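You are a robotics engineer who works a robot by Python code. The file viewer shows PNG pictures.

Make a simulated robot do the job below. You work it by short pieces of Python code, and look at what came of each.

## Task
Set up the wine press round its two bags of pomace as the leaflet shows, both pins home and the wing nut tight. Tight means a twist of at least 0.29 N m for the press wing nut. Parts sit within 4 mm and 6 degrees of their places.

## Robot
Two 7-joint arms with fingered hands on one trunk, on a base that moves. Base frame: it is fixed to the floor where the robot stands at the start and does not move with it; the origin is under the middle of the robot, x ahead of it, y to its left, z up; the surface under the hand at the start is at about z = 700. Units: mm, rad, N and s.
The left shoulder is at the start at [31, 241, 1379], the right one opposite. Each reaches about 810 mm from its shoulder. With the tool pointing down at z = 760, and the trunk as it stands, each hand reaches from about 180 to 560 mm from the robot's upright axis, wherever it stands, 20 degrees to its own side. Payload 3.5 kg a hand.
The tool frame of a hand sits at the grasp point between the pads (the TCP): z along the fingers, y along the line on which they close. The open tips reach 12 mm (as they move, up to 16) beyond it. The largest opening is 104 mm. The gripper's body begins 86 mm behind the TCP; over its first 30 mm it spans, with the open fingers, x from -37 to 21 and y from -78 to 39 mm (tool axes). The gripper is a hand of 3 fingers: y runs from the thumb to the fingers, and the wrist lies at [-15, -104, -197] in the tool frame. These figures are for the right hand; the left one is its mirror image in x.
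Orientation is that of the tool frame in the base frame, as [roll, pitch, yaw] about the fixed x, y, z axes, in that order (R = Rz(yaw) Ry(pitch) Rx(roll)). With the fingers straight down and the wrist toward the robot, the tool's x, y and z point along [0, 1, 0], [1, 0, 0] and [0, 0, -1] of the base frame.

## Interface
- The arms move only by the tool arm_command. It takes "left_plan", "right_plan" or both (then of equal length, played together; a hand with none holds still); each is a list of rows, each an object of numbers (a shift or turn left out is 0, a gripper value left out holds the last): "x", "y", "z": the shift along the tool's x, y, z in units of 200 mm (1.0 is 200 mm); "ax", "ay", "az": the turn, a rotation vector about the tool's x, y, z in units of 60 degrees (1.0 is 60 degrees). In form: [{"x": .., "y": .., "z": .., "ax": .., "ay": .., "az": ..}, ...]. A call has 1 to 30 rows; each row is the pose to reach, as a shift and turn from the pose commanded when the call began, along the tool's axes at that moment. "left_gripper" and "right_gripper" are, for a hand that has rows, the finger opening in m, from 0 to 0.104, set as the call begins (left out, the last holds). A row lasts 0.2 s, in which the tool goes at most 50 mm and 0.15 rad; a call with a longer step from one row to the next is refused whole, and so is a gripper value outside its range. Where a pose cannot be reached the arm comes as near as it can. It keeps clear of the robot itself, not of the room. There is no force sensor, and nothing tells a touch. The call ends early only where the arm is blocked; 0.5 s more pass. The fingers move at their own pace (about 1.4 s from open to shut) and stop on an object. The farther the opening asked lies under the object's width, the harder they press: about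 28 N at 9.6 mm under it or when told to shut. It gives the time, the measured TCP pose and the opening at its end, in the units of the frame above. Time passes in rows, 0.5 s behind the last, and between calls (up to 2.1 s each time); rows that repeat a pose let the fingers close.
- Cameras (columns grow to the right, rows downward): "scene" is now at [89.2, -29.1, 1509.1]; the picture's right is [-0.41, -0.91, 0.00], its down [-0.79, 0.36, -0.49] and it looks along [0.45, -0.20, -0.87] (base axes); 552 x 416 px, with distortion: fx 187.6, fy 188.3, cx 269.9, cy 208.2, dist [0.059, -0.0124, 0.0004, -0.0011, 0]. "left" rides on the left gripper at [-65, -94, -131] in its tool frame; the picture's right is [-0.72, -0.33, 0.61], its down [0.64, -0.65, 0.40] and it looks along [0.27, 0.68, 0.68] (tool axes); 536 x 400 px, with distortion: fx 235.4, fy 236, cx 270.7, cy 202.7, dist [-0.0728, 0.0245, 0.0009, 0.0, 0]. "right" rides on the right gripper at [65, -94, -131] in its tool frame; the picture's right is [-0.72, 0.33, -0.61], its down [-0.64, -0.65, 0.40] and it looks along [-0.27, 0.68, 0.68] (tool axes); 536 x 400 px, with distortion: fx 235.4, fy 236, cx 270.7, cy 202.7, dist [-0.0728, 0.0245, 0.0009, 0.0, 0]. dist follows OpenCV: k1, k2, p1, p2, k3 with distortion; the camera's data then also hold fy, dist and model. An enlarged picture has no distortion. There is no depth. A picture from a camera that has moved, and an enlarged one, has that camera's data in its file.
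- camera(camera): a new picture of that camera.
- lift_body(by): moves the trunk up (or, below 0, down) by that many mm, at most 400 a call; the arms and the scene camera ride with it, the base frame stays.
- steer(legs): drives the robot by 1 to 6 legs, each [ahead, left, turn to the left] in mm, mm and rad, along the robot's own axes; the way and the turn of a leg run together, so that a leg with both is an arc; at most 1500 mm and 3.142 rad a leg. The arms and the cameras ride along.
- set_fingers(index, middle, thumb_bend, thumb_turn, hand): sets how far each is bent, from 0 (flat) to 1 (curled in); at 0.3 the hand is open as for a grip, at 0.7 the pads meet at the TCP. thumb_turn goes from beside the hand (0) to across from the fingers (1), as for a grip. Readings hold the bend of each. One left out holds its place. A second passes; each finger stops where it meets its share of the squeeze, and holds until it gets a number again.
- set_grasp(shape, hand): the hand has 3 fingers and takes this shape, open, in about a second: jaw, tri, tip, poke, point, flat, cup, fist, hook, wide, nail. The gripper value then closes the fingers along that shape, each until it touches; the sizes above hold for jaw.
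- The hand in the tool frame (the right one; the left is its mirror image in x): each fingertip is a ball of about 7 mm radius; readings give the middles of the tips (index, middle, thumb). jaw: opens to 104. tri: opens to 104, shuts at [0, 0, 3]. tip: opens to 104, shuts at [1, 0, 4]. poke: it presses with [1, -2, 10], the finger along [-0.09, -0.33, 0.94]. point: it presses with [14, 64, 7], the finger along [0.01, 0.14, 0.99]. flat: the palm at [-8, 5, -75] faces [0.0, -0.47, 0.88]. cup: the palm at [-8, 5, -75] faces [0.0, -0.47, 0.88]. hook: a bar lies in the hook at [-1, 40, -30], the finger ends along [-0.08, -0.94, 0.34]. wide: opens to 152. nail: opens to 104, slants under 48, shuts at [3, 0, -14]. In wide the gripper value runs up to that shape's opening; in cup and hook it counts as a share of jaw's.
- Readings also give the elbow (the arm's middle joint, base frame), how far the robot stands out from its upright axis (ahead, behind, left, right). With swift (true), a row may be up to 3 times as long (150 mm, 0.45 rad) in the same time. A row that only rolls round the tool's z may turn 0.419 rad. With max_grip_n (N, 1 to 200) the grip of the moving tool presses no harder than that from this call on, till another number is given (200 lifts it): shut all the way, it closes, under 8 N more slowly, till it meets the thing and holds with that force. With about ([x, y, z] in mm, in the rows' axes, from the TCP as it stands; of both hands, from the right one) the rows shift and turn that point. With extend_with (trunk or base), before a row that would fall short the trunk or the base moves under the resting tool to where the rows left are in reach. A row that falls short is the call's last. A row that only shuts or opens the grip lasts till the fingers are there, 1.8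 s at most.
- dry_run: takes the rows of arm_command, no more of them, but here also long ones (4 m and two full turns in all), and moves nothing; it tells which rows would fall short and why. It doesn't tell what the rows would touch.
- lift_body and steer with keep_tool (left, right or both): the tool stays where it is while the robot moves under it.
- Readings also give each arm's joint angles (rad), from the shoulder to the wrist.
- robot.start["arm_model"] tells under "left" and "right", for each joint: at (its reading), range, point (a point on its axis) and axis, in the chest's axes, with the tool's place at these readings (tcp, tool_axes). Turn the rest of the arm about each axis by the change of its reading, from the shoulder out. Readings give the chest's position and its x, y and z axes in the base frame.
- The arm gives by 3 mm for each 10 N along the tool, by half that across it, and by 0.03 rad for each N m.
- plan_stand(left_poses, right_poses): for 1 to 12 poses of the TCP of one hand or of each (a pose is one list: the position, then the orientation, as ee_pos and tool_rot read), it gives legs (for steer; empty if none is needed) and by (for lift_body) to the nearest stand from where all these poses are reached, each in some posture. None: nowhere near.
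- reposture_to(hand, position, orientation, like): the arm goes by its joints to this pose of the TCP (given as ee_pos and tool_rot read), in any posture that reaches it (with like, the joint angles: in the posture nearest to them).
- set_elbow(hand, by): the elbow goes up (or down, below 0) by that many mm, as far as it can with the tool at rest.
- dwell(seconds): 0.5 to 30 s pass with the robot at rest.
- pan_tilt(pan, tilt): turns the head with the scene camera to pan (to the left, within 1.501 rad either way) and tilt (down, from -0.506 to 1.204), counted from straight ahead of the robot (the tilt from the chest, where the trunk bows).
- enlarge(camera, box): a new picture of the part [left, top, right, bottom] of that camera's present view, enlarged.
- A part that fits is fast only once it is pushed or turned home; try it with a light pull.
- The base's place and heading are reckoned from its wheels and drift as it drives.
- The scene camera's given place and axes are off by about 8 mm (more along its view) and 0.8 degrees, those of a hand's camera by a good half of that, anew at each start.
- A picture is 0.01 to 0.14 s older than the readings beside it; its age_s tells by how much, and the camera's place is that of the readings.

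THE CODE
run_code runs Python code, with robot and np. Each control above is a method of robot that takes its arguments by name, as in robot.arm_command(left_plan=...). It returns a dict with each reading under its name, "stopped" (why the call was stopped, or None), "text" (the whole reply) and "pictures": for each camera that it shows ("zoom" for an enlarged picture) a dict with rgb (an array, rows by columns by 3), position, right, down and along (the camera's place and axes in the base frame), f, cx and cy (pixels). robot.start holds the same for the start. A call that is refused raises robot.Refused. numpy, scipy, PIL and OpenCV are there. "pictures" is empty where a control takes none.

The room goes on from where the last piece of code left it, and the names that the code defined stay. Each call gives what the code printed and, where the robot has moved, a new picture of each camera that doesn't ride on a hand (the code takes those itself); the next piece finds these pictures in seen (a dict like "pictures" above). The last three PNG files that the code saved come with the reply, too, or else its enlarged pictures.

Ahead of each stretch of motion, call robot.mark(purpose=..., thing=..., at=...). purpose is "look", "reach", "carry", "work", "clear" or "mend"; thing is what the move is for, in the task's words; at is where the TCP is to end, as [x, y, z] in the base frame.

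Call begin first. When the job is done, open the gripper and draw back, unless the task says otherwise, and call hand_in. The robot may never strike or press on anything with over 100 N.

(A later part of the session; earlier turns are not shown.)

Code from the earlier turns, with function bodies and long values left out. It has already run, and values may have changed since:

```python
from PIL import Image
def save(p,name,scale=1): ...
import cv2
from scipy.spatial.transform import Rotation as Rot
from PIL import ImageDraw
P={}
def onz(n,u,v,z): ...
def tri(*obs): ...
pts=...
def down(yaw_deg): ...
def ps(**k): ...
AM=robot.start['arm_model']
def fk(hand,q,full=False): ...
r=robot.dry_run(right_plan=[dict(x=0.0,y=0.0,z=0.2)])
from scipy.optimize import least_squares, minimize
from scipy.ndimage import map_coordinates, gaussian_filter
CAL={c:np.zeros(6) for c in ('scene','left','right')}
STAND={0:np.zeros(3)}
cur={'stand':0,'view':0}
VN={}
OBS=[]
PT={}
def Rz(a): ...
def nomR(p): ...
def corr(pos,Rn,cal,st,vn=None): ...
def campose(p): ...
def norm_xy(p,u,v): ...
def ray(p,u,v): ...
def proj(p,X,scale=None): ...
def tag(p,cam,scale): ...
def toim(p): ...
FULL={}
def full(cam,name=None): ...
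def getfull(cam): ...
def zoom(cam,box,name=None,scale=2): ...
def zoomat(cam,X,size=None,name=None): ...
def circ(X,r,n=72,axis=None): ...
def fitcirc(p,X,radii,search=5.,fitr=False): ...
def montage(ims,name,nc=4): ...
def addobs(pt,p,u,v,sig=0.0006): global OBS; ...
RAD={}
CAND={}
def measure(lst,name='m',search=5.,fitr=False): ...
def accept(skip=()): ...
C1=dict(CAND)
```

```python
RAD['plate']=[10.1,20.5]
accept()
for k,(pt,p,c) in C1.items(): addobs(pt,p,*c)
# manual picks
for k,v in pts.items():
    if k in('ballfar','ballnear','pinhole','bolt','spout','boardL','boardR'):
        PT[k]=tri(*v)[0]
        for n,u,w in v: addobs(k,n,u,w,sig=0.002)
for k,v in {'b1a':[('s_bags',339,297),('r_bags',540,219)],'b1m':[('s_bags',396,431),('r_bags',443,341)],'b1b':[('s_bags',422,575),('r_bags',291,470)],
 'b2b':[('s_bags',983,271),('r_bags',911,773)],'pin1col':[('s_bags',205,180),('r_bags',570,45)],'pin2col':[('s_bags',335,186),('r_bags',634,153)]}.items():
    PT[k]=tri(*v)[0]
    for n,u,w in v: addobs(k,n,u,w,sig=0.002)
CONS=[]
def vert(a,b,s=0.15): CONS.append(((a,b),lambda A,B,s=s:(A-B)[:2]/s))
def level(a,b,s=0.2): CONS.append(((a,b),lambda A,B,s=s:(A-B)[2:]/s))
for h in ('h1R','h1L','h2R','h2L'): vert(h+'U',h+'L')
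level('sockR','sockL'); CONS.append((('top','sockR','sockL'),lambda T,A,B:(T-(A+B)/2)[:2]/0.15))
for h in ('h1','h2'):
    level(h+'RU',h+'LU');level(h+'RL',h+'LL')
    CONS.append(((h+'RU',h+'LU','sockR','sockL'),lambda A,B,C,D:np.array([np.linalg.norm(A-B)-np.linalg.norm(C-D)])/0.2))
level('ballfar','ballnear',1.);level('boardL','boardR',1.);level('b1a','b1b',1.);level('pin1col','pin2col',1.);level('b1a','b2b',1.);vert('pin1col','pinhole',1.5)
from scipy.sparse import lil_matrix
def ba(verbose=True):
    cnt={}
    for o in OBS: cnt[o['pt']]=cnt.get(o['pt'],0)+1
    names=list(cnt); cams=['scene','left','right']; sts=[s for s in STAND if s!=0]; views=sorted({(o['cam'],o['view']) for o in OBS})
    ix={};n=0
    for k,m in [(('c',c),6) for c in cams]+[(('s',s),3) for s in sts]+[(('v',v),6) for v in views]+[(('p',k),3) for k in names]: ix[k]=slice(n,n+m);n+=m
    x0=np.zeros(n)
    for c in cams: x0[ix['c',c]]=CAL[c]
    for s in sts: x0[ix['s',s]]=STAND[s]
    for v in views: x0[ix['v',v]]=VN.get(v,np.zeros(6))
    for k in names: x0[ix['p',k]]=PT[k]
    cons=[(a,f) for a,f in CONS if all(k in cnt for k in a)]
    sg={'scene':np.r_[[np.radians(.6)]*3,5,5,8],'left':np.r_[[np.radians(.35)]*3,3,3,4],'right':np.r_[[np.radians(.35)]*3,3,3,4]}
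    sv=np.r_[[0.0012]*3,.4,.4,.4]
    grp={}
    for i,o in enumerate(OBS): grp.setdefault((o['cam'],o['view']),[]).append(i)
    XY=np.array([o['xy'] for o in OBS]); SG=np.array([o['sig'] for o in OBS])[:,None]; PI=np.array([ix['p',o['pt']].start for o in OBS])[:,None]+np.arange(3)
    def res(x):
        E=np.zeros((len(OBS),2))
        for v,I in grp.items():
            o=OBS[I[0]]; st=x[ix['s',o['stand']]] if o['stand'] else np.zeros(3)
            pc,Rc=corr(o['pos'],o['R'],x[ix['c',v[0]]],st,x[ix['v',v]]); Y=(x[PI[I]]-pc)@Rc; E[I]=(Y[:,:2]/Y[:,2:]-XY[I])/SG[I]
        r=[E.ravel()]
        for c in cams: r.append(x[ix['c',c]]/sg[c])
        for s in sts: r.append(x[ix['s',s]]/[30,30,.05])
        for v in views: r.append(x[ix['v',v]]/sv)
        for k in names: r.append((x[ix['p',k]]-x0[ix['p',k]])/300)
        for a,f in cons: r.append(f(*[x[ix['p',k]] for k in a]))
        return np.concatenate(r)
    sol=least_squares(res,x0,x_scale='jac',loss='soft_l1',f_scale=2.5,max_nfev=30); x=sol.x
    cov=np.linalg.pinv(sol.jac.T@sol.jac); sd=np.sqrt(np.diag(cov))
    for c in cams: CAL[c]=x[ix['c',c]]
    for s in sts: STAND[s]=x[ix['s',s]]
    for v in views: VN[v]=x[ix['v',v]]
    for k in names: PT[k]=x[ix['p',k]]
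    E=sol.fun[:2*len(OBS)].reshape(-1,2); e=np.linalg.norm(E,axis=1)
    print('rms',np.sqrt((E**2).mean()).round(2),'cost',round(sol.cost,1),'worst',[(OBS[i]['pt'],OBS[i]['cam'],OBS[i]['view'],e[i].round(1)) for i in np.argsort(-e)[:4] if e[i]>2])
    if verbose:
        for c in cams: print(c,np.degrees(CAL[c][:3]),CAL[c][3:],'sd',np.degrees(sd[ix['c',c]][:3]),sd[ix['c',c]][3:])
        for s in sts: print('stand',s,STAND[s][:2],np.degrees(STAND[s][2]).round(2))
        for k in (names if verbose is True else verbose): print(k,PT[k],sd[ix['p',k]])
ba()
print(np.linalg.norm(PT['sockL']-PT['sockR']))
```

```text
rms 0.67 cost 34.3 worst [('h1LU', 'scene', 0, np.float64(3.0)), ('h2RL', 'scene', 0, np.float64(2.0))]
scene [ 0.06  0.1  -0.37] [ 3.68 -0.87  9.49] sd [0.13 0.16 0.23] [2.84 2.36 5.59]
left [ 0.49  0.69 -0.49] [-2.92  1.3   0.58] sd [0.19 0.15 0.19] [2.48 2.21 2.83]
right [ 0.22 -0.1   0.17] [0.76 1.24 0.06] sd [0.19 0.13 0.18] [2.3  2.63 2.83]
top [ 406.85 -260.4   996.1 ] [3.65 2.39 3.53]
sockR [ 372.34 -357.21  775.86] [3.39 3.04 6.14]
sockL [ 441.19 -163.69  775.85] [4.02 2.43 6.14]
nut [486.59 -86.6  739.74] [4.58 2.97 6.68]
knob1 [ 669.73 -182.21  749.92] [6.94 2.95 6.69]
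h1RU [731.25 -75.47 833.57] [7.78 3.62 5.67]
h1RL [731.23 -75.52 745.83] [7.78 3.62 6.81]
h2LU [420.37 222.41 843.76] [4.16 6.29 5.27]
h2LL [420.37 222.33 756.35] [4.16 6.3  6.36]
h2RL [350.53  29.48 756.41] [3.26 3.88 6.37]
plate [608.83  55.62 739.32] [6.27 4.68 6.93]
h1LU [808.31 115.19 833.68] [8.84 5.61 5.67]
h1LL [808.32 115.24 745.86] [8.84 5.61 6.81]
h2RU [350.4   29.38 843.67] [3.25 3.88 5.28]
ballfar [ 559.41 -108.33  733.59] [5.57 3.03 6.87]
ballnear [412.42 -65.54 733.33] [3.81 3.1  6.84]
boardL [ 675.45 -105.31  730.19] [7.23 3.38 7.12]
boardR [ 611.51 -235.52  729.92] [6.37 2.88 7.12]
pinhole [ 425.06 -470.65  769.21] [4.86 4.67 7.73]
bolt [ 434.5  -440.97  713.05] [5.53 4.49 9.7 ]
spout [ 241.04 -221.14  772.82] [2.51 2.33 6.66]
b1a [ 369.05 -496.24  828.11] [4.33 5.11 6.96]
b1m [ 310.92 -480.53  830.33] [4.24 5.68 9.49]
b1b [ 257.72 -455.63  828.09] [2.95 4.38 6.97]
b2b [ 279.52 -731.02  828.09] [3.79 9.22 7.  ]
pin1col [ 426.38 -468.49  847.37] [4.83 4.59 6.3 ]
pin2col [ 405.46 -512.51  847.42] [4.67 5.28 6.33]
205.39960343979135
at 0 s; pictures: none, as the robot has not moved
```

```python
from scipy.spatial.transform import Slerp
LAST=dict(robot.start)
def rpy(v): return Rot.from_euler('xyz',v).as_matrix()
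def meas_raw(h,r=None):
    r=r or LAST; return np.array(r[h+'_ee_pos'],float),rpy(r[h+'_tool_rot'])
def toW(p,Rm):
    s=STAND[cur['stand']]; Z=Rz(s[2]); return Z@p+np.r_[s[:2],0],Z@Rm
def fromW(p,Rm):
    s=STAND[cur['stand']]; Z=Rz(-s[2]); return Z@(p-np.r_[s[:2],0]),Z@Rm
def meas(h): return toW(*meas_raw(h))
CMD={h:meas_raw(h) for h in ('left','right')}
def cmd(h): return toW(*CMD[h])
def Tang():
    d=PT['sockL']-PT['sockR']; return np.arctan2(d[1],d[0])-np.pi/2
def W(u,v,z): return Rz(Tang())@np.array([u,v,0.])+np.r_[PT['top'][:2],z]
def T(X):
    X=np.array(X,float); return (X-np.r_[PT['top'][:2],0])@Rz(Tang())
def RT(phi,lean=0,pitch=0):
    """phi: heading of thumb->fingers in the press frame; lean>0: hand leans to tool +x; pitch>0: fingers point toward +y"""
    B=np.array([[0,1,0],[1,0,0],[0,0,-1.]]).T
    return Rz(Tang()+np.radians(phi))@B@Rot.from_rotvec([-np.radians(pitch),0,0]).as_matrix()@Rot.from_rotvec([0,-np.radians(lean),0]).as_matrix()
def dense(h,wps,blend=25.,start=None):
    ps=[start or cmd(h)]+list(wps); X=np.array([p[0] for p in ps]); Q=Rot.from_matrix([p[1] for p in ps])
    seg=[max(np.linalg.norm(X[i+1]-X[i]),(Q[i].inv()*Q[i+1]).magnitude()*333,1e-3) for i in range(len(ps)-1)]
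    s=np.r_[0,np.cumsum(seg)]; n=max(int(s[-1]),20); t=np.linspace(0,s[-1],n+1)
    Xs=np.stack([np.interp(t,s,X[:,k]) for k in range(3)],1); q=Slerp(s,Q)(t).as_quat()
    for i in range(1,len(q)):
        if q[i]@q[i-1]<0:q[i]*=-1
    A=np.hstack([Xs,q]); B=A.copy(); w=int(blend/(t[1]-t[0]))
    if len(ps)>2:
        for i in range(len(A)):
            k=min(w,i,len(A)-1-i); B[i]=A[i-k:i+k+1].mean(0)
    Xs=B[:,:3]; Qs=Rot.from_quat(B[:,3:]); ds=np.maximum(np.linalg.norm(np.diff(Xs,axis=0),axis=1),(Qs[:-1].inv()*Qs[1:]).magnitude()*333)
    return Xs,Qs,np.r_[0,np.cumsum(ds+1e-9)]
def timing(L,v,acc,vend):
    s=np.linspace(0,L,400); vv=np.minimum(v,np.minimum(np.sqrt(2*acc*s+4),np.sqrt(2*(acc if vend is None else vend)*(L-s)+1)))
    return s,np.r_[0,np.cumsum(np.diff(s)/((vv[1:]+vv[:-1])/2))]
def rows_for(h,poses):
    p0,R0=CMD[h]; out=[]
    for p,Rm in poses:
        p,Rm=fromW(p,Rm); d=R0.T@(p-p0)/200; a=Rot.from_matrix(R0.T@Rm).as_rotvec()/(np.pi/3)
        out.append(dict(x=float(d[0]),y=float(d[1]),z=float(d[2]),ax=float(a[0]),ay=float(a[1]),az=float(a[2])))
    return out
def sample(plans,v=44.,acc=14.,dec=None,blend=25.):
    D={h:dense(h,w,blend) for h,w in plans.items()}; TM={h:timing(D[h][2][-1],v,acc,dec) for h in D}
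    n=max(1,int(np.ceil(max(TM[h][1][-1] for h in D)))); out={}
    for h,(Xs,Qs,s) in D.items():
        ss=np.clip(np.interp(np.arange(1,n+1)/n*TM[h][1][-1],TM[h][1],TM[h][0]),0,s[-1]); q=Slerp(s,Qs)(ss).as_matrix()
        out[h]=[(np.array([np.interp(x,s,Xs[:,k]) for k in range(3)]),q[i]) for i,x in enumerate(ss)]
    return out
def upd(r):
    LAST.update({k:v for k,v in r.items() if k!='pictures'}); cur['view']+=1
def status(hs=('left','right')):
    for h in hs:
        p,Rm=meas(h); pc,Rc=cmd(h)
        print(h,'T',T(p).round(1),'err',((p-pc)@Rz(Tang())).round(1),np.degrees(Rot.from_matrix(Rm@Rc.T).as_rotvec()@Rz(Tang())).round(2),'grip',LAST[h+'_grip_width'],'q',np.array(LAST[h+'_joint angles']),'elbow T',T(toW(np.array(LAST[h+'_elbow']),np.eye(3))[0]).round())
def play(S,grip=None,**kw):
    n=len(next(iter(S.values())))
    for i in range(0,n,30):
        a={h+'_plan':rows_for(h,S[h][i:i+30]) for h in S}
        if grip and i==0:
            for h,g in grip.items(): a[h+'_gripper']=g/1000
        r=robot.arm_command(**a,**kw); upd(r)
        for h in S: CMD[h]=fromW(*S[h][i:i+30][-1])
        known=set(robot.start)|{'pictures','text'}
        extra={k:v for k,v in r.items() if k not in known}
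        if extra: print('EXTRA',extra)
        if r['stopped']:
            print('STOPPED',r['text'])
            for h in S: CMD[h]=meas_raw(h)
            return r
    print('t',r['time'],'rows',n); status(S.keys()); return r
def move(left=None,right=None,grip=None,v=44.,acc=14.,dec=None,blend=25.,dry=False,hold=0,**kw):
    plans={h:w for h,w in (('left',left),('right',right)) if w is not None}
    S=sample(plans,v,acc,dec,blend)
    for h in S: S[h]+= [S[h][-1]]*hold
    if dry:
        n=len(next(iter(S.values()))); idx=np.unique(np.linspace(0,n-1,min(n,30)).round().astype(int))
        r=robot.dry_run(**{h+'_plan':rows_for(h,[S[h][i] for i in idx]) for h in S}); print(n,'rows:',r['text']); return r
    return play(S,grip,**kw)
def grip(h,w,n=1,**kw): return play({h:[cmd(h)]*n},{h:w},**kw)
def mark(purpose,thing,X): robot.mark(purpose=purpose,thing=thing,at=[float(x) for x in fromW(np.array(X,float),np.eye(3))[0]])
print(np.degrees(Tang()))
for k in PT: print(k,T(PT[k]).round(1))
for q in [(210,443),(290,720),(529,413)]: print(T(onz('s_bags',*q,710)))
# leaflet
for q in [(389,166),(1100,137)]: print('leaf',T(onz('s_tray',*q,712)))
hov1=(W(-40,-243,945),RT(-90,-20)); park=(W(60,280,1015),RT(-40))
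move(right=[hov1],left=[park],dry=True)
move(right=[hov1,(W(-40,-243,805),RT(-90,-20)),(W(-40,-243,900),RT(-90,-20)),(W(70,-100,930),RT(0,-20)),(W(43,-22,860),RT(0,-20)),(W(43,-60,1000),RT(0,-20)),(W(30,-400,900),RT(0,20)),(W(30,-400,805),RT(0,20)),(W(-60,-200,950),RT(0,20)),(W(-43,30,860),RT(0,20))],dry=True)
```

```text
-19.582951439662825
top [  0.    0.  996.1]
sockR [  -0.1 -102.8  775.9]
sockL [ -0.1 102.6 775.9]
nut [ 16.9 190.5 739.7]
knob1 [221.5 161.8 749.9]
h1RU [243.7 283.  833.6]
h1RL [243.7 282.9 745.8]
h2LU [-149.1  459.4  843.8]
h2LL [-149.1  459.3  756.3]
h2RL [-150.2  254.2  756.4]
h1LU [252.4 488.4 833.7]
h1LL [252.3 488.5 745.9]
h2RU [-150.3  254.1  843.7]
plate [ 84.4 365.4 739.3]
ballfar [ 92.8 194.4 733.6]
ballnear [-60.1 185.5 733.3]
boardL [201.1 236.1 730.2]
boardR [184.5  92.  729.9]
pinhole [  87.6 -192.   769.2]
bolt [  86.6 -160.9  713. ]
spout [-169.4  -18.6  772.8]
b1a [  43.4 -234.9  828.1]
b1m [ -16.6 -239.5  830.3]
b1b [ -75.1 -233.9  828.1]
b2b [  37.8 -486.1  828.1]
pin1col [  88.2 -189.5  847.4]
pin2col [  83.2 -238.   847.4]
[  46.02 -219.81  710.  ]
[ -81.72 -222.23  710.  ]
[  50.72 -361.97  710.  ]
leaf [168.25  45.58 712.  ]
leaf [ 159.97 -324.93  712.  ]
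18 rows: every row is in reach
left fingertips at the last pose, as now bent (base frame): [[582.0, -70.0, 1013.0], [597.0, -62.0, 1012.0], [528.0, 34.0, 1014.0]]
right fingertips at the last pose, as now bent (base frame): [[274.0, -533.0, 944.0], [259.0, -529.0, 938.0], [308.0, -421.0, 943.0]]
60 rows: every row is in reach
right fingertips at the last pose, as now bent (base frame): [[432.0, -233.0, 855.0], [428.0, -249.0, 860.0], [320.0, -199.0, 858.0]]
at 0 s; pictures: scene
```

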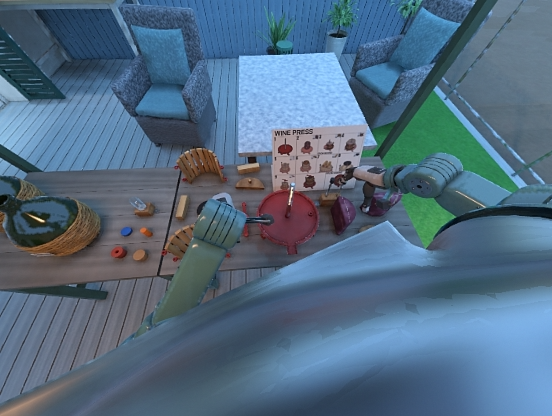

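```python
hov1=(W(-55,-247,900),RT(-90,-20))
mark('reach','bag of pomace',hov1[0])
move(right=[(W(-62,-230,960),RT(-50,-12)),hov1],left=[park],grip={'right':84})
full('right','r');full('left','l')
```

```text
EXTRA {"left joints allow a turn about the tool's z of": [0.349, -1.745], "right joints allow a turn about the tool's z of": [3.665, -6.283]}
t 4.2 rows 18
left T [  61.1  279.6 1015. ] err [ 1.1 -0.4  0. ] [-0.07  0.01 -0.28] grip 103.6 q [ 0.93  0.03 -0.78  0.98  0.89 -1.09 -0.49] elbow T [-283.  420. 1205.]
right T [ -54.  -247.3  899.8] err [ 1.  -0.3 -0.2] [ 0.03  0.06 -0.06] grip 84.0 q [-0.33  0.2   0.22  1.95 -0.44 -1.48  1.92] elbow T [-411. -195. 1092.]
at 4 s; pictures: scene, r.png, l.png
```

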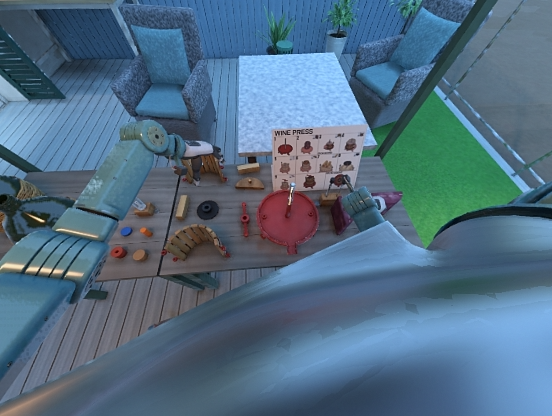

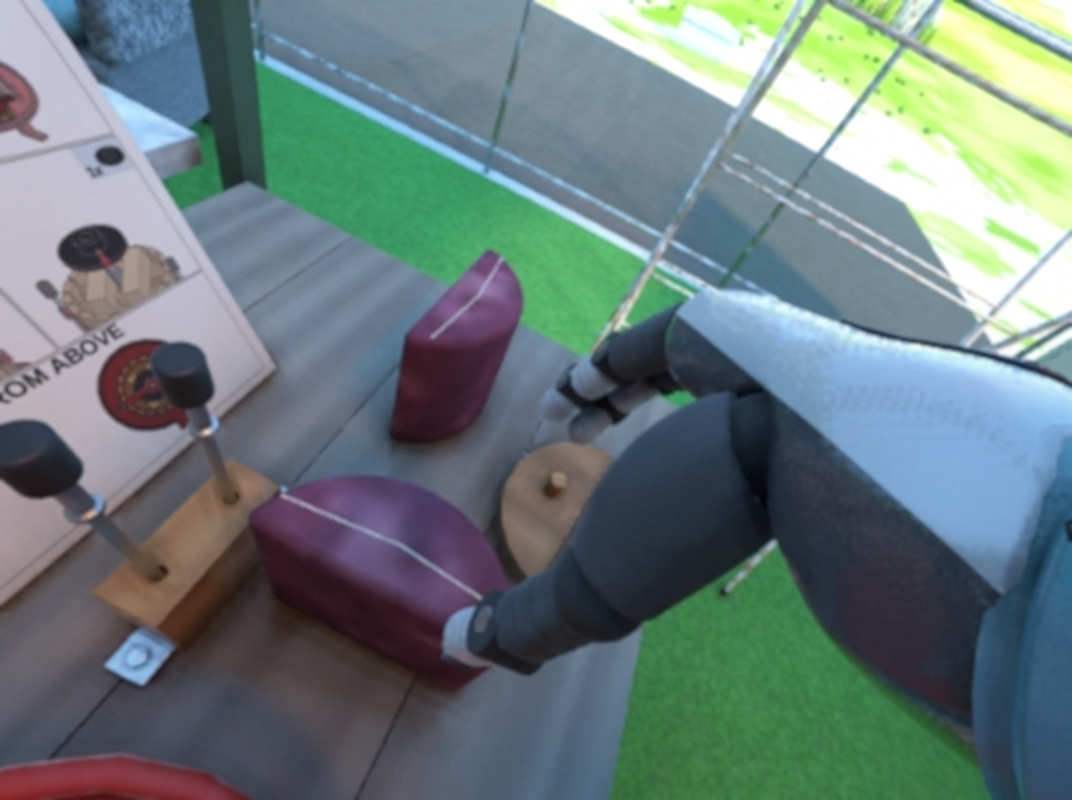

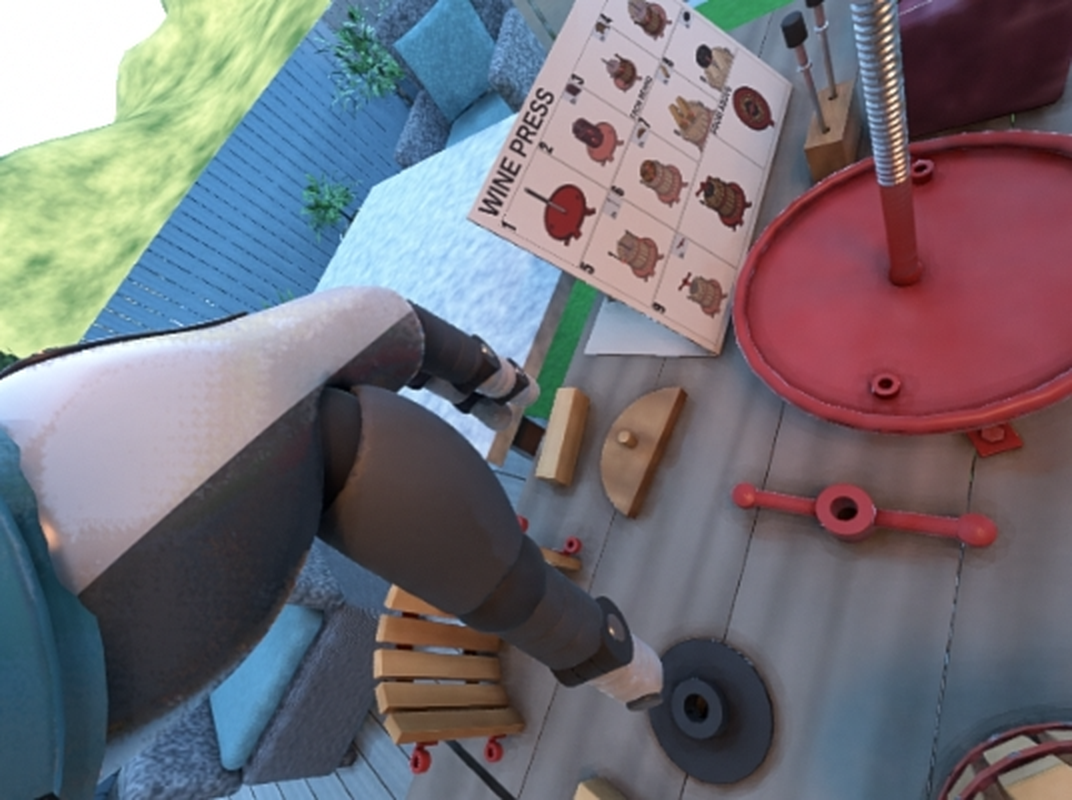

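```python
measure([('left',k) for k in ['sockL','sockR','nut','plate','knob1','h1RL','h1LU','h1LL']]+[('scene',k) for k in ['sockL','sockR','top','nut','plate','h2RU','h2RL','h2LU']],search=7)
zoom('right',[0,170,270,370],'r_b1')
zoom('right',[170,110,320,290],'r_b2')
```

```text
0 left sockL shift mm [0.5 5.8] r [4.67 8.95] score 1.35
1 left sockR shift mm [3.3 3.1] r [4.67 8.95] score 1.54
2 left nut shift mm [-0.8  7.6] r [ 9.45 19.8 ] score 1.14
3 left plate shift mm [5.  6.2] r [10.1 20.5] score 0.42
4 left knob1 shift mm [-2.8  9. ] r [6.7] score 1.03
5 left h1RL shift mm [-1.2  5.6] r [3.8 7.9] score 0.6
6 left h1LU shift mm [-5.7  7.2] r [3.8 7.9] score 0.7
7 left h1LL shift mm [-3.6  7.1] r [3.8 7.9] score 0.7
8 scene sockL shift mm [ 1.2 -0.8] r [4.67 8.95] score 1.5
9 scene sockR shift mm [ 0.3 -0.2] r [4.67 8.95] score 1.55
10 scene top shift mm [-0.4 -0.3] r [5.95] score 1.53
11 scene nut shift mm [ 1.1 -0.7] r [ 9.45 19.8 ] score 1.36
12 scene plate shift mm [ 0.8 -0.7] r [10.1 20.5] score 1.16
13 scene h2RU shift mm [-0.6  0.5] r [3.8 7.9] score 1.04
14 scene h2RL shift mm [-0.3  0.5] r [3.8 7.9] score 1.08
15 scene h2LU shift mm [ 0.1 -0.4] r [3.8 7.9] score 1.32
at 4 s; pictures: m.png, r_b1.png, r_b2.png
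```

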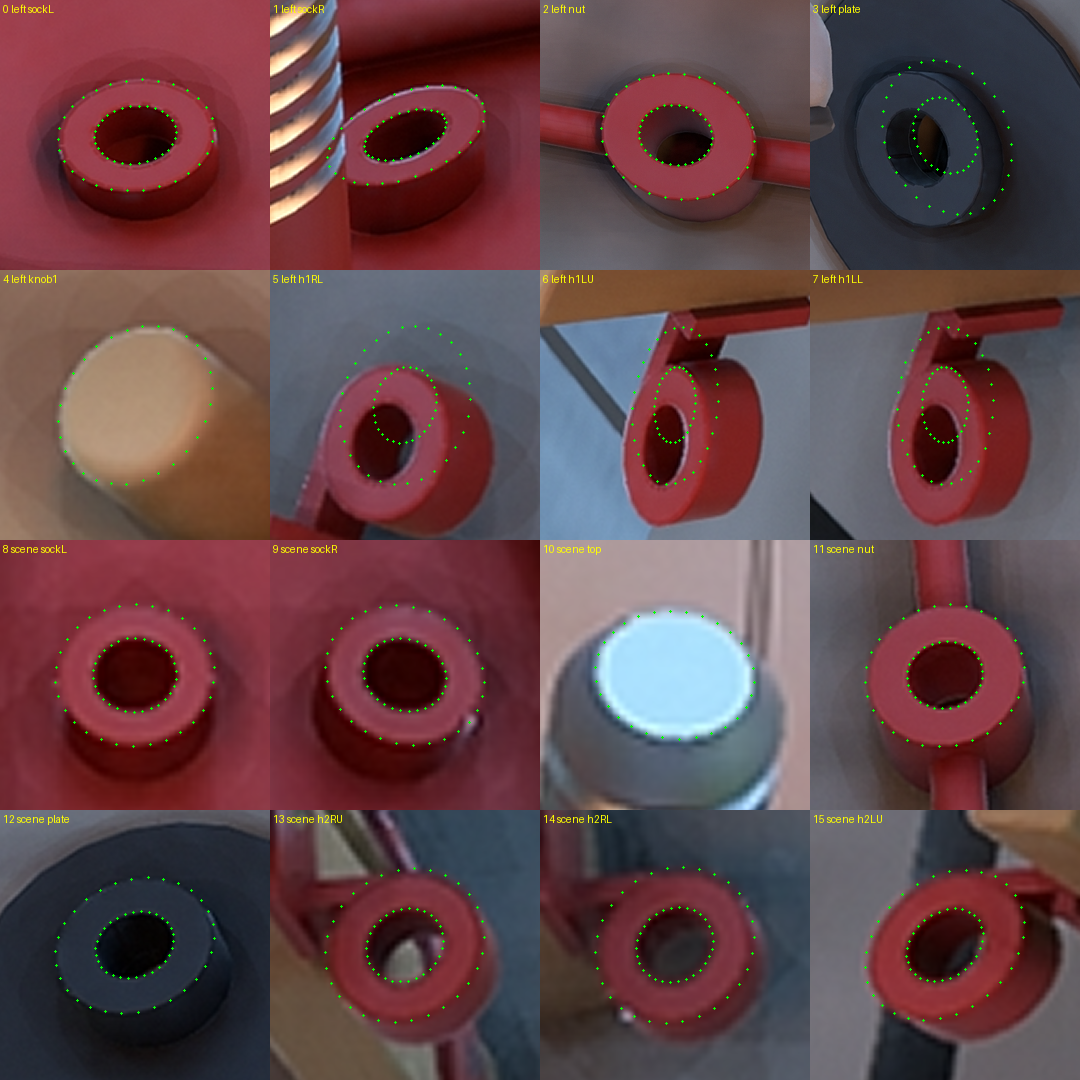

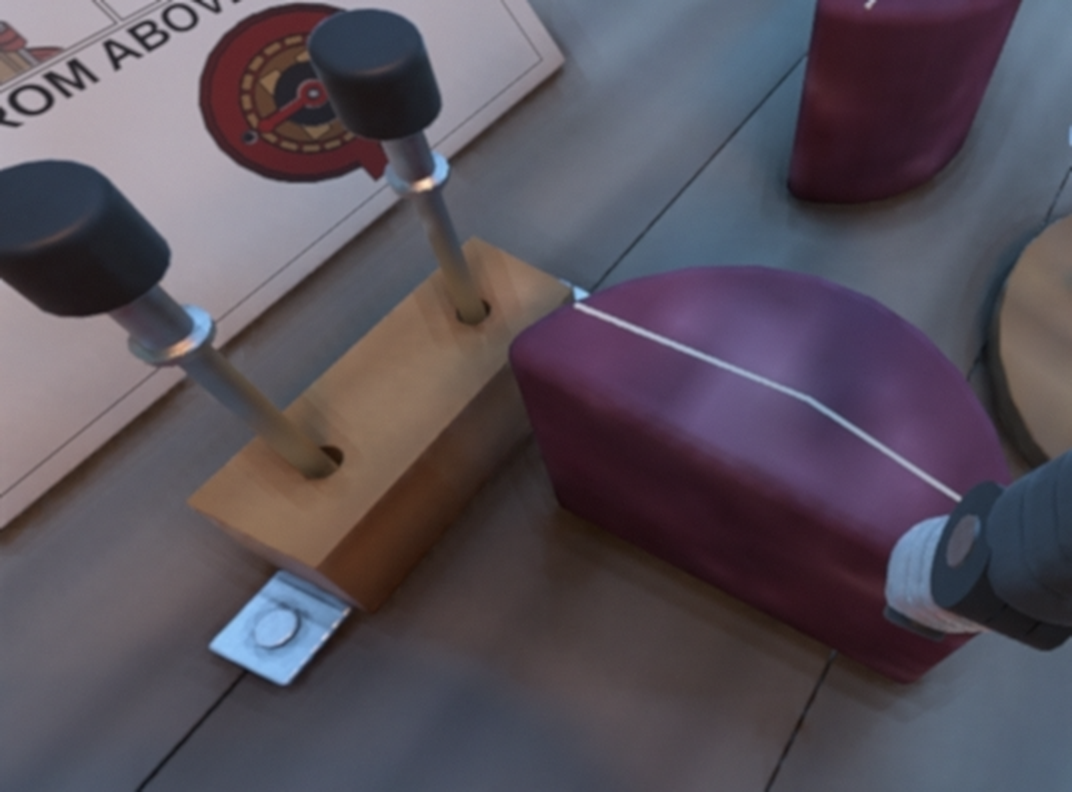

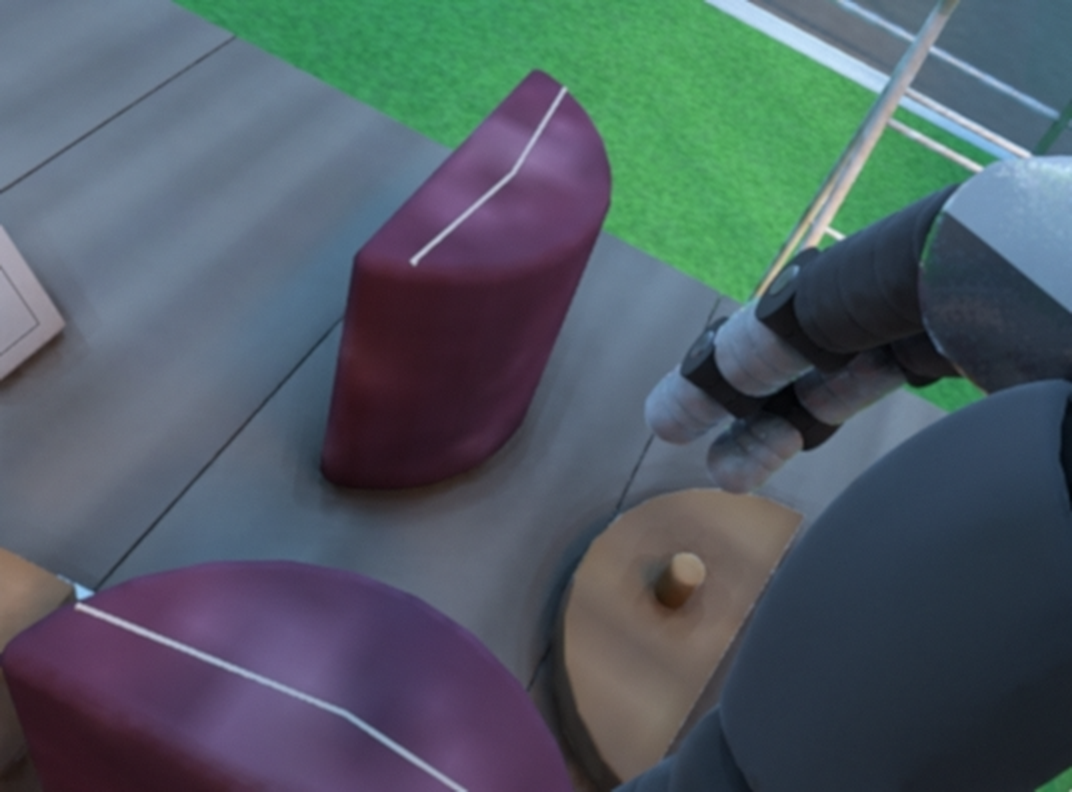

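```python
accept(skip=(3,5,6,7))
for k,(u,v) in {'b1a':(577,304),'b1m':(809,399),'bolt':(277,628),'pinhole':(324,461)}.items(): addobs(k,'r_b1',u,v,0.002)
PT['b2a']=onz('r_b2',413,263,825);PT['b2m']=onz('r_b2',513,175,827)
for k,(u,v) in {'b2a':(413,263),'b2m':(513,175),'b2b':(566,89)}.items(): addobs(k,'r_b2',u,v,0.002)
addobs('b2a','r_bags',734,519,0.002);addobs('b2m','r_bags',817,659,0.002)
OBS=[o for o in OBS if o['pt'] not in('pin1col','pin2col')]
ba(False)
measure([('left',k) for k in ['plate','h1RL','h1LU','h1LL']],search=4); accept()
ba()
for k in PT: print(k,T(PT[k]).round(1))
zoomat('scene',PT['top']*0+W(165,-250,760),110,'a'); 
zoom('left',[350,25,405,80],'b')
```

```text
rms 0.86 cost 61.0 worst [('h1LU', 'scene', 0, np.float64(3.9)), ('h2RU', 'left', 0, np.float64(3.0)), ('knob1', 'scene', 0, np.float64(2.6)), ('h1RU', 'scene', 0, np.float64(2.5))]
0 left plate shift mm [-1.7  1.6] r [10.1 20.5] score 0.92
1 left h1RL shift mm [-0.7  1.3] r [3.8 7.9] score 1.34
2 left h1LU shift mm [-4.   4.6] r [3.8 7.9] score 1.27
3 left h1LL shift mm [-2.   4.4] r [3.8 7.9] score 1.28
rms 0.92 cost 89.1 worst [('h2RL', 'left', 0, np.float64(3.1)), ('h2RU', 'left', 0, np.float64(3.1)), ('h1RU', 'scene', 0, np.float64(2.5)), ('sockR', 'right', 0, np.float64(2.5))]
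scene [ 0.27 -0.02 -0.14] [-0.25  0.95  2.65] sd [0.1  0.12 0.17] [1.67 1.69 2.77]
left [ 0.76  0.53 -0.44] [-5.64  3.34  4.87] sd [0.14 0.1  0.13] [1.88 1.41 1.84]
right [0.12 0.1  0.47] [-1.26  0.12  0.53] sd [0.13 0.12 0.14] [1.26 1.29 1.92]
top [ 411.81 -258.24  993.27] [0.74 0.68 2.52]
sockR [ 375.68 -356.59  770.65] [0.68 0.64 2.92]
sockL [ 447.76 -160.08  770.53] [0.9  0.9  2.91]
nut [494.84 -82.05 733.18] [1.1 1.2 3. ]
knob1 [ 682.52 -179.45  741.78] [1.53 1.38 3.07]
h1RU [745.62 -70.84 828.03] [1.82 1.78 2.92]
h1RL [745.6  -70.89 737.95] [1.81 1.77 3.14]
h2LU [428.61 233.91 836.78] [1.9  2.16 2.85]
h2LL [428.66 233.85 747.83] [1.91 2.16 3.08]
h2RL [356.8   37.26 747.84] [1.35 1.44 3.09]
plate [621.35  62.93 731.89] [1.62 1.91 3.15]
h1LU [824.56 124.24 828.46] [2.31 2.51 2.92]
h1LL [824.56 124.24 737.94] [2.31 2.52 3.15]
h2RU [356.68  37.21 836.56] [1.35 1.44 2.85]
ballfar [ 569.19 -104.07  726.43] [1.75 1.44 3.32]
ballnear [419.41 -60.08 726.24] [1.28 1.35 3.29]
boardL [ 688.44 -101.22  722.32] [2.47 1.76 3.54]
boardR [ 622.38 -233.74  722.05] [2.13 1.34 3.55]
pinhole [ 426.98 -471.15  765.93] [2.24 1.58 5.37]
bolt [ 440.84 -442.79  703.17] [2.15 1.13 5.42]
spout [ 244.01 -217.42  766.63] [0.9  1.17 3.97]
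b1a [ 370.87 -496.02  825.44] [1.1  1.24 3.46]
b1m [ 312.91 -480.47  825.69] [0.77 1.15 3.61]
b1b [ 258.76 -454.42  825.39] [0.82 1.18 3.57]
b2b [ 279.13 -731.81  825.59] [1.23 2.91 3.41]
b2a [ 319.91 -620.98  824.65] [1.08 2.59 3.75]
b2m [ 294.21 -673.18  825.97] [1.12 2.93 3.65]
top [  0.    0.  993.3]
sockR [  -0.  -104.8  770.7]
sockL [ -0.  104.5 770.5]
nut [ 17.3 194.  733.2]
knob1 [227.  167.2 741.8]
h1RU [248.9 290.9 828. ]
h1RL [248.9 290.8 738. ]
h2LU [-153.7  467.8  836.8]
h2LL [-153.6  467.8  747.8]
h2RL [-153.4  258.5  747.8]
h1LU [255.8 501.2 828.5]
h1LL [255.8 501.2 737.9]
h2RU [-153.5  258.4  836.6]
plate [ 86.1 373.7 731.9]
ballfar [ 94.7 198.9 726.4]
ballnear [-61.1 188.7 726.2]
boardL [205.6 242.7 722.3]
boardR [189.2  95.5 722.1]
pinhole [  87.6 -194.7  765.9]
bolt [  90.8 -163.3  703.2]
spout [-171.6  -19.5  766.6]
b1a [  43.4 -237.3  825.4]
b1m [ -16.3 -242.7  825.7]
b1b [ -76.1 -236.9  825.4]
b2b [  38.5 -490.3  825.6]
pin1col [  86.1 -192.4  847.4]
pin2col [  81.6 -240.9  847.4]
b2a [  38.6 -372.2  824.6]
b2m [  32.5 -430.1  826. ]
at 4 s; pictures: m.png, a.png, b.png
```

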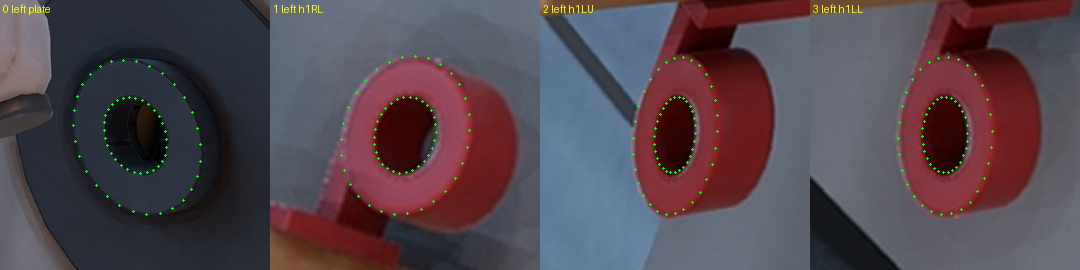

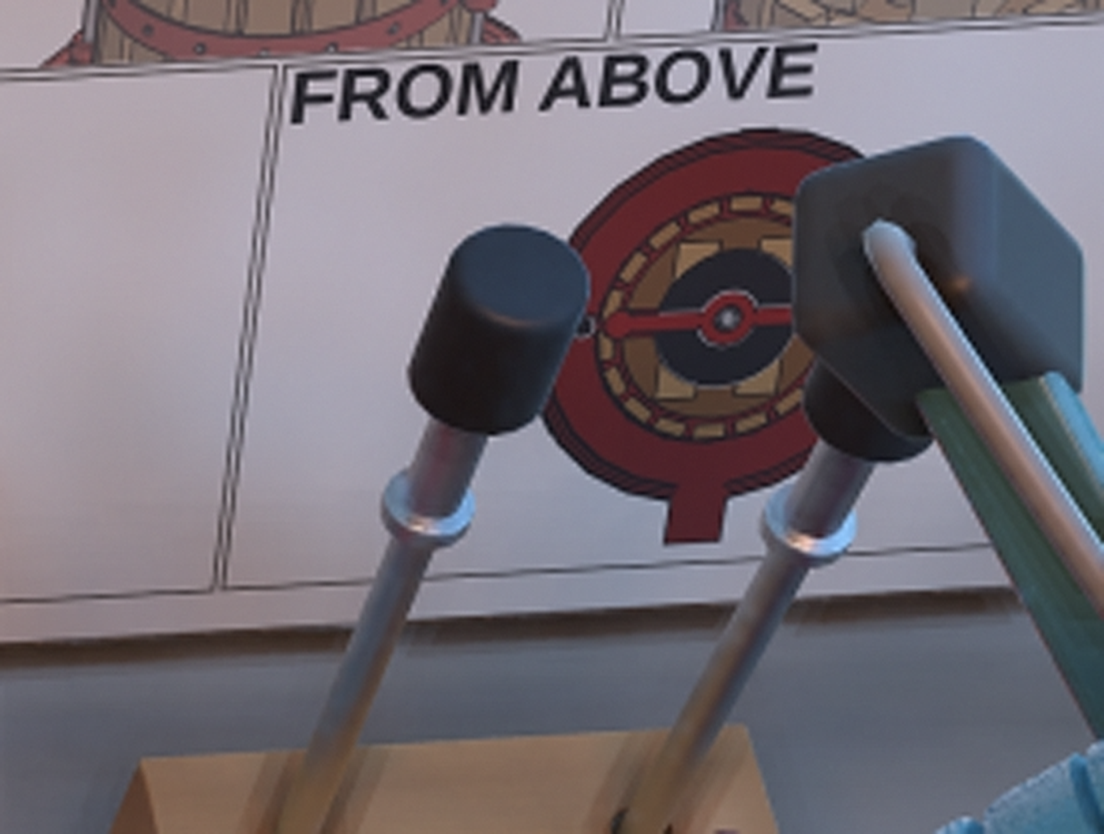

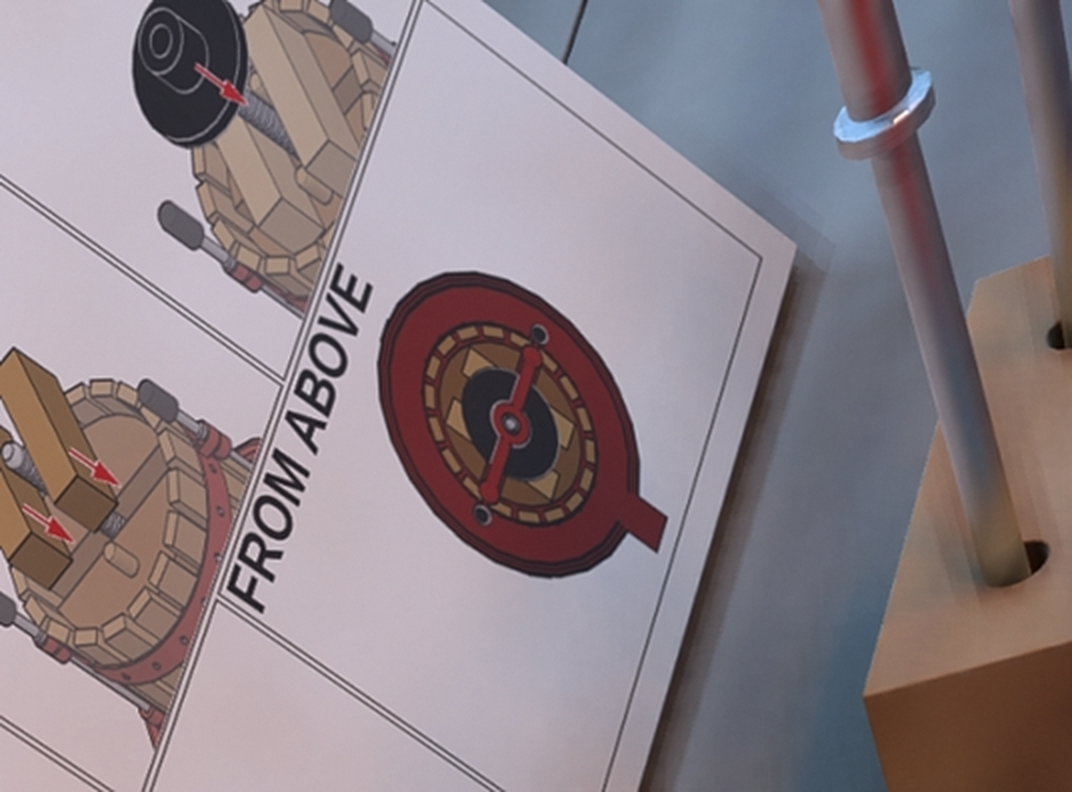

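```python
for c in CAL: CAL[c]=np.r_[CAL[c][:6],0.]
def corr(pos,Rn,cal,st,vn=None):
    cal=cal[:6]
    if vn is not None: cal=cal+vn
    Rc=Rn@Rot.from_rotvec(cal[:3]).as_matrix(); pc=pos+Rn@cal[3:]
    Z=Rz(st[2]); return Z@pc+np.array([st[0],st[1],0]),Z@Rc
def ray(p,u,v):
    if isinstance(p,str): p=P[p]
    o,Rc=campose(p); x,y=norm_xy(p,u,v)/(1+CAL[p['cam']][6]); d=Rc@np.array([x,y,1]); return o,d/np.linalg.norm(d)
def proj(p,X,scale=None):
    if isinstance(p,str): p=P[p]
    o,Rc=campose(p); Y=(np.atleast_2d(X)-o)@Rc; k=1+CAL[p['cam']][6]; x=k*Y[:,0]/Y[:,2]; y=k*Y[:,1]/Y[:,2]
    if p.get('dist') is not None:
        k1,k2,p1,p2,k3=p['dist']; r2=x*x+y*y; f=1+k1*r2+k2*r2**2+k3*r2**3
        x,y=x*f+2*p1*x*y+p2*(r2+2*x*x), y*f+p1*(r2+2*y*y)+2*p2*x*y
    s=p.get('scale',1) if scale is None else scale
    return np.stack([(x*p['f']+p['cx']+0.5)*s-0.5,(y*p.get('fy',p['f'])+p['cy']+0.5)*s-0.5],1)
def ba(verbose=True,sf=0.01,svr=0.0012,svt=.4):
    cnt={}
    for o in OBS: cnt[o['pt']]=cnt.get(o['pt'],0)+1
    names=list(cnt); cams=['scene','left','right']; sts=[s for s in STAND if s!=0]; views=sorted({(o['cam'],o['view']) for o in OBS})
    ix={};n=0
    for k,m in [(('c',c),7) for c in cams]+[(('s',s),3) for s in sts]+[(('v',v),6) for v in views]+[(('p',k),3) for k in names]: ix[k]=slice(n,n+m);n+=m
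    x0=np.zeros(n)
    for c in cams: x0[ix['c',c]]=CAL[c]
    for s in sts: x0[ix['s',s]]=STAND[s]
    for v in views: x0[ix['v',v]]=VN.get(v,np.zeros(6))
    for k in names: x0[ix['p',k]]=PT[k]
    cons=[(a,f) for a,f in CONS if all(k in cnt for k in a)]
    sg={'scene':np.r_[[np.radians(.6)]*3,5,5,8,sf],'left':np.r_[[np.radians(.35)]*3,3,3,4,sf],'right':np.r_[[np.radians(.35)]*3,3,3,4,sf]}
    sv=np.r_[[svr]*3,[svt]*3]
    grp={}
    for i,o in enumerate(OBS): grp.setdefault((o['cam'],o['view']),[]).append(i)
    XY=np.array([o['xy'] for o in OBS]); SG=np.array([o['sig'] for o in OBS])[:,None]; PI=np.array([ix['p',o['pt']].start for o in OBS])[:,None]+np.arange(3)
    def res(x):
        E=np.zeros((len(OBS),2))
        for v,I in grp.items():
            o=OBS[I[0]]; st=x[ix['s',o['stand']]] if o['stand'] else np.zeros(3); c=x[ix['c',v[0]]]
            pc,Rc=corr(o['pos'],o['R'],c,st,x[ix['v',v]]); Y=(x[PI[I]]-pc)@Rc; E[I]=((1+c[6])*Y[:,:2]/Y[:,2:]-XY[I])/SG[I]
        r=[E.ravel()]
        for c in cams: r.append(x[ix['c',c]]/sg[c])
        for s in sts: r.append(x[ix['s',s]]/[30,30,.05])
        for v in views: r.append(x[ix['v',v]]/sv)
        for k in names: r.append((x[ix['p',k]]-x0[ix['p',k]])/300)
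        for a,f in cons: r.append(f(*[x[ix['p',k]] for k in a]))
        return np.concatenate(r)
    sol=least_squares(res,x0,x_scale='jac',loss='soft_l1',f_scale=2.5,max_nfev=25,ftol=1e-5); x=sol.x
    sd=np.sqrt(np.diag(np.linalg.inv(sol.jac.T@sol.jac)))
    for c in cams: CAL[c]=x[ix['c',c]]
    for s in sts: STAND[s]=x[ix['s',s]]
    for v in views: VN[v]=x[ix['v',v]]
    for k in names: PT[k]=x[ix['p',k]]
    E=sol.fun[:2*len(OBS)].reshape(-1,2); e=np.linalg.norm(E,axis=1)
    print('rms',np.sqrt((E**2).mean()).round(2),'cost',round(sol.cost,1),'worst',[(OBS[i]['pt'],OBS[i]['cam'],OBS[i]['view'],float(e[i].round(1))) for i in np.argsort(-e)[:4] if e[i]>2])
    if verbose:
        for c in cams: print(c,np.degrees(CAL[c][:3]),CAL[c][3:6],'f%',round(CAL[c][6]*100,2),'sd',np.degrees(sd[ix['c',c]][:3]),sd[ix['c',c]][3:6],round(sd[ix['c',c]][6]*100,2))
        for s in sts: print('stand',s,STAND[s][:2],np.degrees(STAND[s][2]).round(2))
        print('spindle',PT['top'],'ang',np.degrees(Tang()).round(2))
        for k in (names if verbose is True else verbose): print(k,T(PT[k]),sd[ix['p',k]])
ba()
for v in VN: print(v,np.degrees(VN[v][:3]),VN[v][3:])
```

```text
rms 0.89 cost 82.9 worst [('h2RL', 'left', 0, 3.3), ('sockR', 'right', 0, 3.0), ('h1LU', 'left', 1, 2.6), ('h1RU', 'scene', 0, 2.4)]
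scene [ 0.13 -0.04 -0.25] [ 0.03 -0.11  6.58] f% -0.58 sd [0.11 0.12 0.17] [1.66 1.76 4.2 ] 0.44
left [ 0.65  0.64 -0.55] [-5.88  4.13  3.39] f% 0.59 sd [0.14 0.12 0.14] [1.9  1.44 1.87] 0.22
right [-0.    0.1   0.32] [-1.37 -0.8   2.46] f% -0.64 sd [0.13 0.14 0.15] [1.29 1.36 2.18] 0.47
spindle [ 411.62 -258.3   992.82] ang -20.02
top [  0.     0.   992.82] [0.74 0.67 2.57]
sockR [  -0.02 -104.95  769.15] [0.68 0.65 3.01]
sockL [ -0.02 104.82 769.05] [0.89 0.89 3.  ]
nut [ 17.36 194.48 731.38] [1.1  1.2  3.11]
knob1 [227.44 167.7  739.81] [1.52 1.39 3.24]
h1RU [249.19 291.41 826.17] [1.8  1.79 3.1 ]
h1RL [249.19 291.35 735.9 ] [1.8  1.79 3.32]
h2LU [-153.29  469.16  834.44] [1.91 2.19 3.06]
h2LL [-153.22  469.12  745.03] [1.92 2.2  3.34]
h2RL [-153.3   259.38  745.06] [1.36 1.45 3.35]
plate [ 86.62 374.69 729.35] [1.62 1.93 3.29]
h1LU [256.39 502.   826.63] [2.3  2.51 3.09]
h1LL [256.38 501.97 735.87] [2.29 2.53 3.33]
h2RU [-153.41  259.29  834.25] [1.35 1.45 3.06]
ballfar [ 94.8  199.39 724.63] [1.75 1.45 3.41]
ballnear [-61.02 189.1  724.44] [1.29 1.34 3.38]
boardL [205.87 243.18 720.34] [2.47 1.77 3.7 ]
boardR [189.66  95.87 720.08] [2.14 1.34 3.71]
pinhole [  87.74 -195.29  764.49] [2.26 1.61 5.47]
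bolt [  90.87 -163.62  701.53] [2.17 1.14 5.52]
spout [-171.6   -19.35  765.79] [0.91 1.17 4.02]
b1a [  43.37 -238.03  824.68] [1.11 1.3  3.52]
b1m [ -16.63 -243.14  825.49] [0.77 1.2  3.66]
b1b [ -76.28 -237.13  824.64] [0.82 1.21 3.63]
b2b [  38.44 -492.34  824.76] [1.25 3.2  3.48]
b2a [  38.68 -373.57  823.63] [1.09 2.85 3.86]
b2m [  32.62 -432.06  824.76] [1.13 3.29 3.76]
('left', 0) [ 0.   -0.01 -0.  ] [-0.77 -0.09 -0.58]
('right', 0) [-0.01  0.02  0.01] [0.06 0.04 0.08]
('scene', 0) [-0.    0.01 -0.01] [-0.08 -0.05 -0.02]
('left', 1) [ 0.02  0.03 -0.01] [0.62 0.16 0.63]
('right', 1) [ 0.01 -0.01  0.  ] [-0.08 -0.05 -0.05]
('scene', 1) [ 0.   -0.01  0.01] [0.08 0.05 0.04]
at 4 s; pictures: none, as the robot has not moved
```

```python
C_all=list(CONS); CONS=[c for c in C_all if not any(k.startswith('h') for k in c[0])]
ba(['h1RU','h1RL','h1LU','h1LL','h2RU','h2RL','h2LU','h2LL','sockL','sockR'],sf=1e-4)
for size in (None,150,300):
    for pt in ('sockL','h1LL'):
        p=zoomat('left',PT[pt],size); c,rr,sc,im,d=fitcirc(p,PT[pt],RAD[pt],3); print(size,pt,norm_xy(p,*c)*1000,{k:p[k] for k in p if k in('f','cx','cy','fy')})
```

```text
rms 0.32 cost 11.7 worst []
scene [ 0.18 -0.18 -0.28] [2.14 1.27 0.2 ] f% -0.0 sd [0.1  0.12 0.16] [1.62 1.65 2.58] 0.01
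left [ 0.26  0.32 -0.41] [-2.96  0.5   3.78] f% -0.0 sd [0.15 0.09 0.13] [1.76 1.34 1.7 ] 0.01
right [-0.05 -0.04  0.3 ] [-0.91 -0.74  1.41] f% 0.0 sd [0.12 0.11 0.14] [1.21 1.23 1.8 ] 0.01
spindle [ 411.03 -258.61  992.82] ang -19.91
h1RU [251.79 291.82 823.42] [1.96 1.64 2.9 ]
h1RL [251.97 292.16 733.21] [1.8  1.62 3.09]
h1LU [249.91 498.87 836.34] [9.59 3.3  8.63]
h1LL [251.44 500.19 744.57] [11.03  3.69 12.34]
h2RU [-150.7   262.84  823.08] [1.38 1.43 3.35]
h2RL [-150.71  263.05  732.96] [1.41 1.38 3.59]
h2LU [-153.08  471.48  833.72] [1.83 2.12 2.86]
h2LL [-153.2   471.05  744.05] [1.93 2.25 3.31]
sockL [  0.03 104.12 769.23] [0.88 0.8  2.8 ]
sockR [   0.03 -104.03  769.25] [0.66 0.59 2.81]
None sockL [755.31 -48.55] {'f': 1398.5, 'cx': -792.5, 'cy': 266.9}
None h1LL [-112.2   759.55] {'f': 1389.1, 'cx': 425.3, 'cy': -816.4}
150 sockL [755.37 -48.41] {'f': 1104.1, 'cx': -571.0, 'cy': 252.7}
150 h1LL [-112.37  759.36] {'f': 1405.5, 'cx': 427.3, 'cy': -830.6}
300 sockL [755.16 -48.51] {'f': 562.1, 'cx': -134.2, 'cy': 226.0}
300 h1LL [-112.4   759.53] {'f': 715.8, 'cx': 349.8, 'cy': -231.3}
at 4 s; pictures: 101_zoom.png, 102_zoom.png, 103_zoom.png
```

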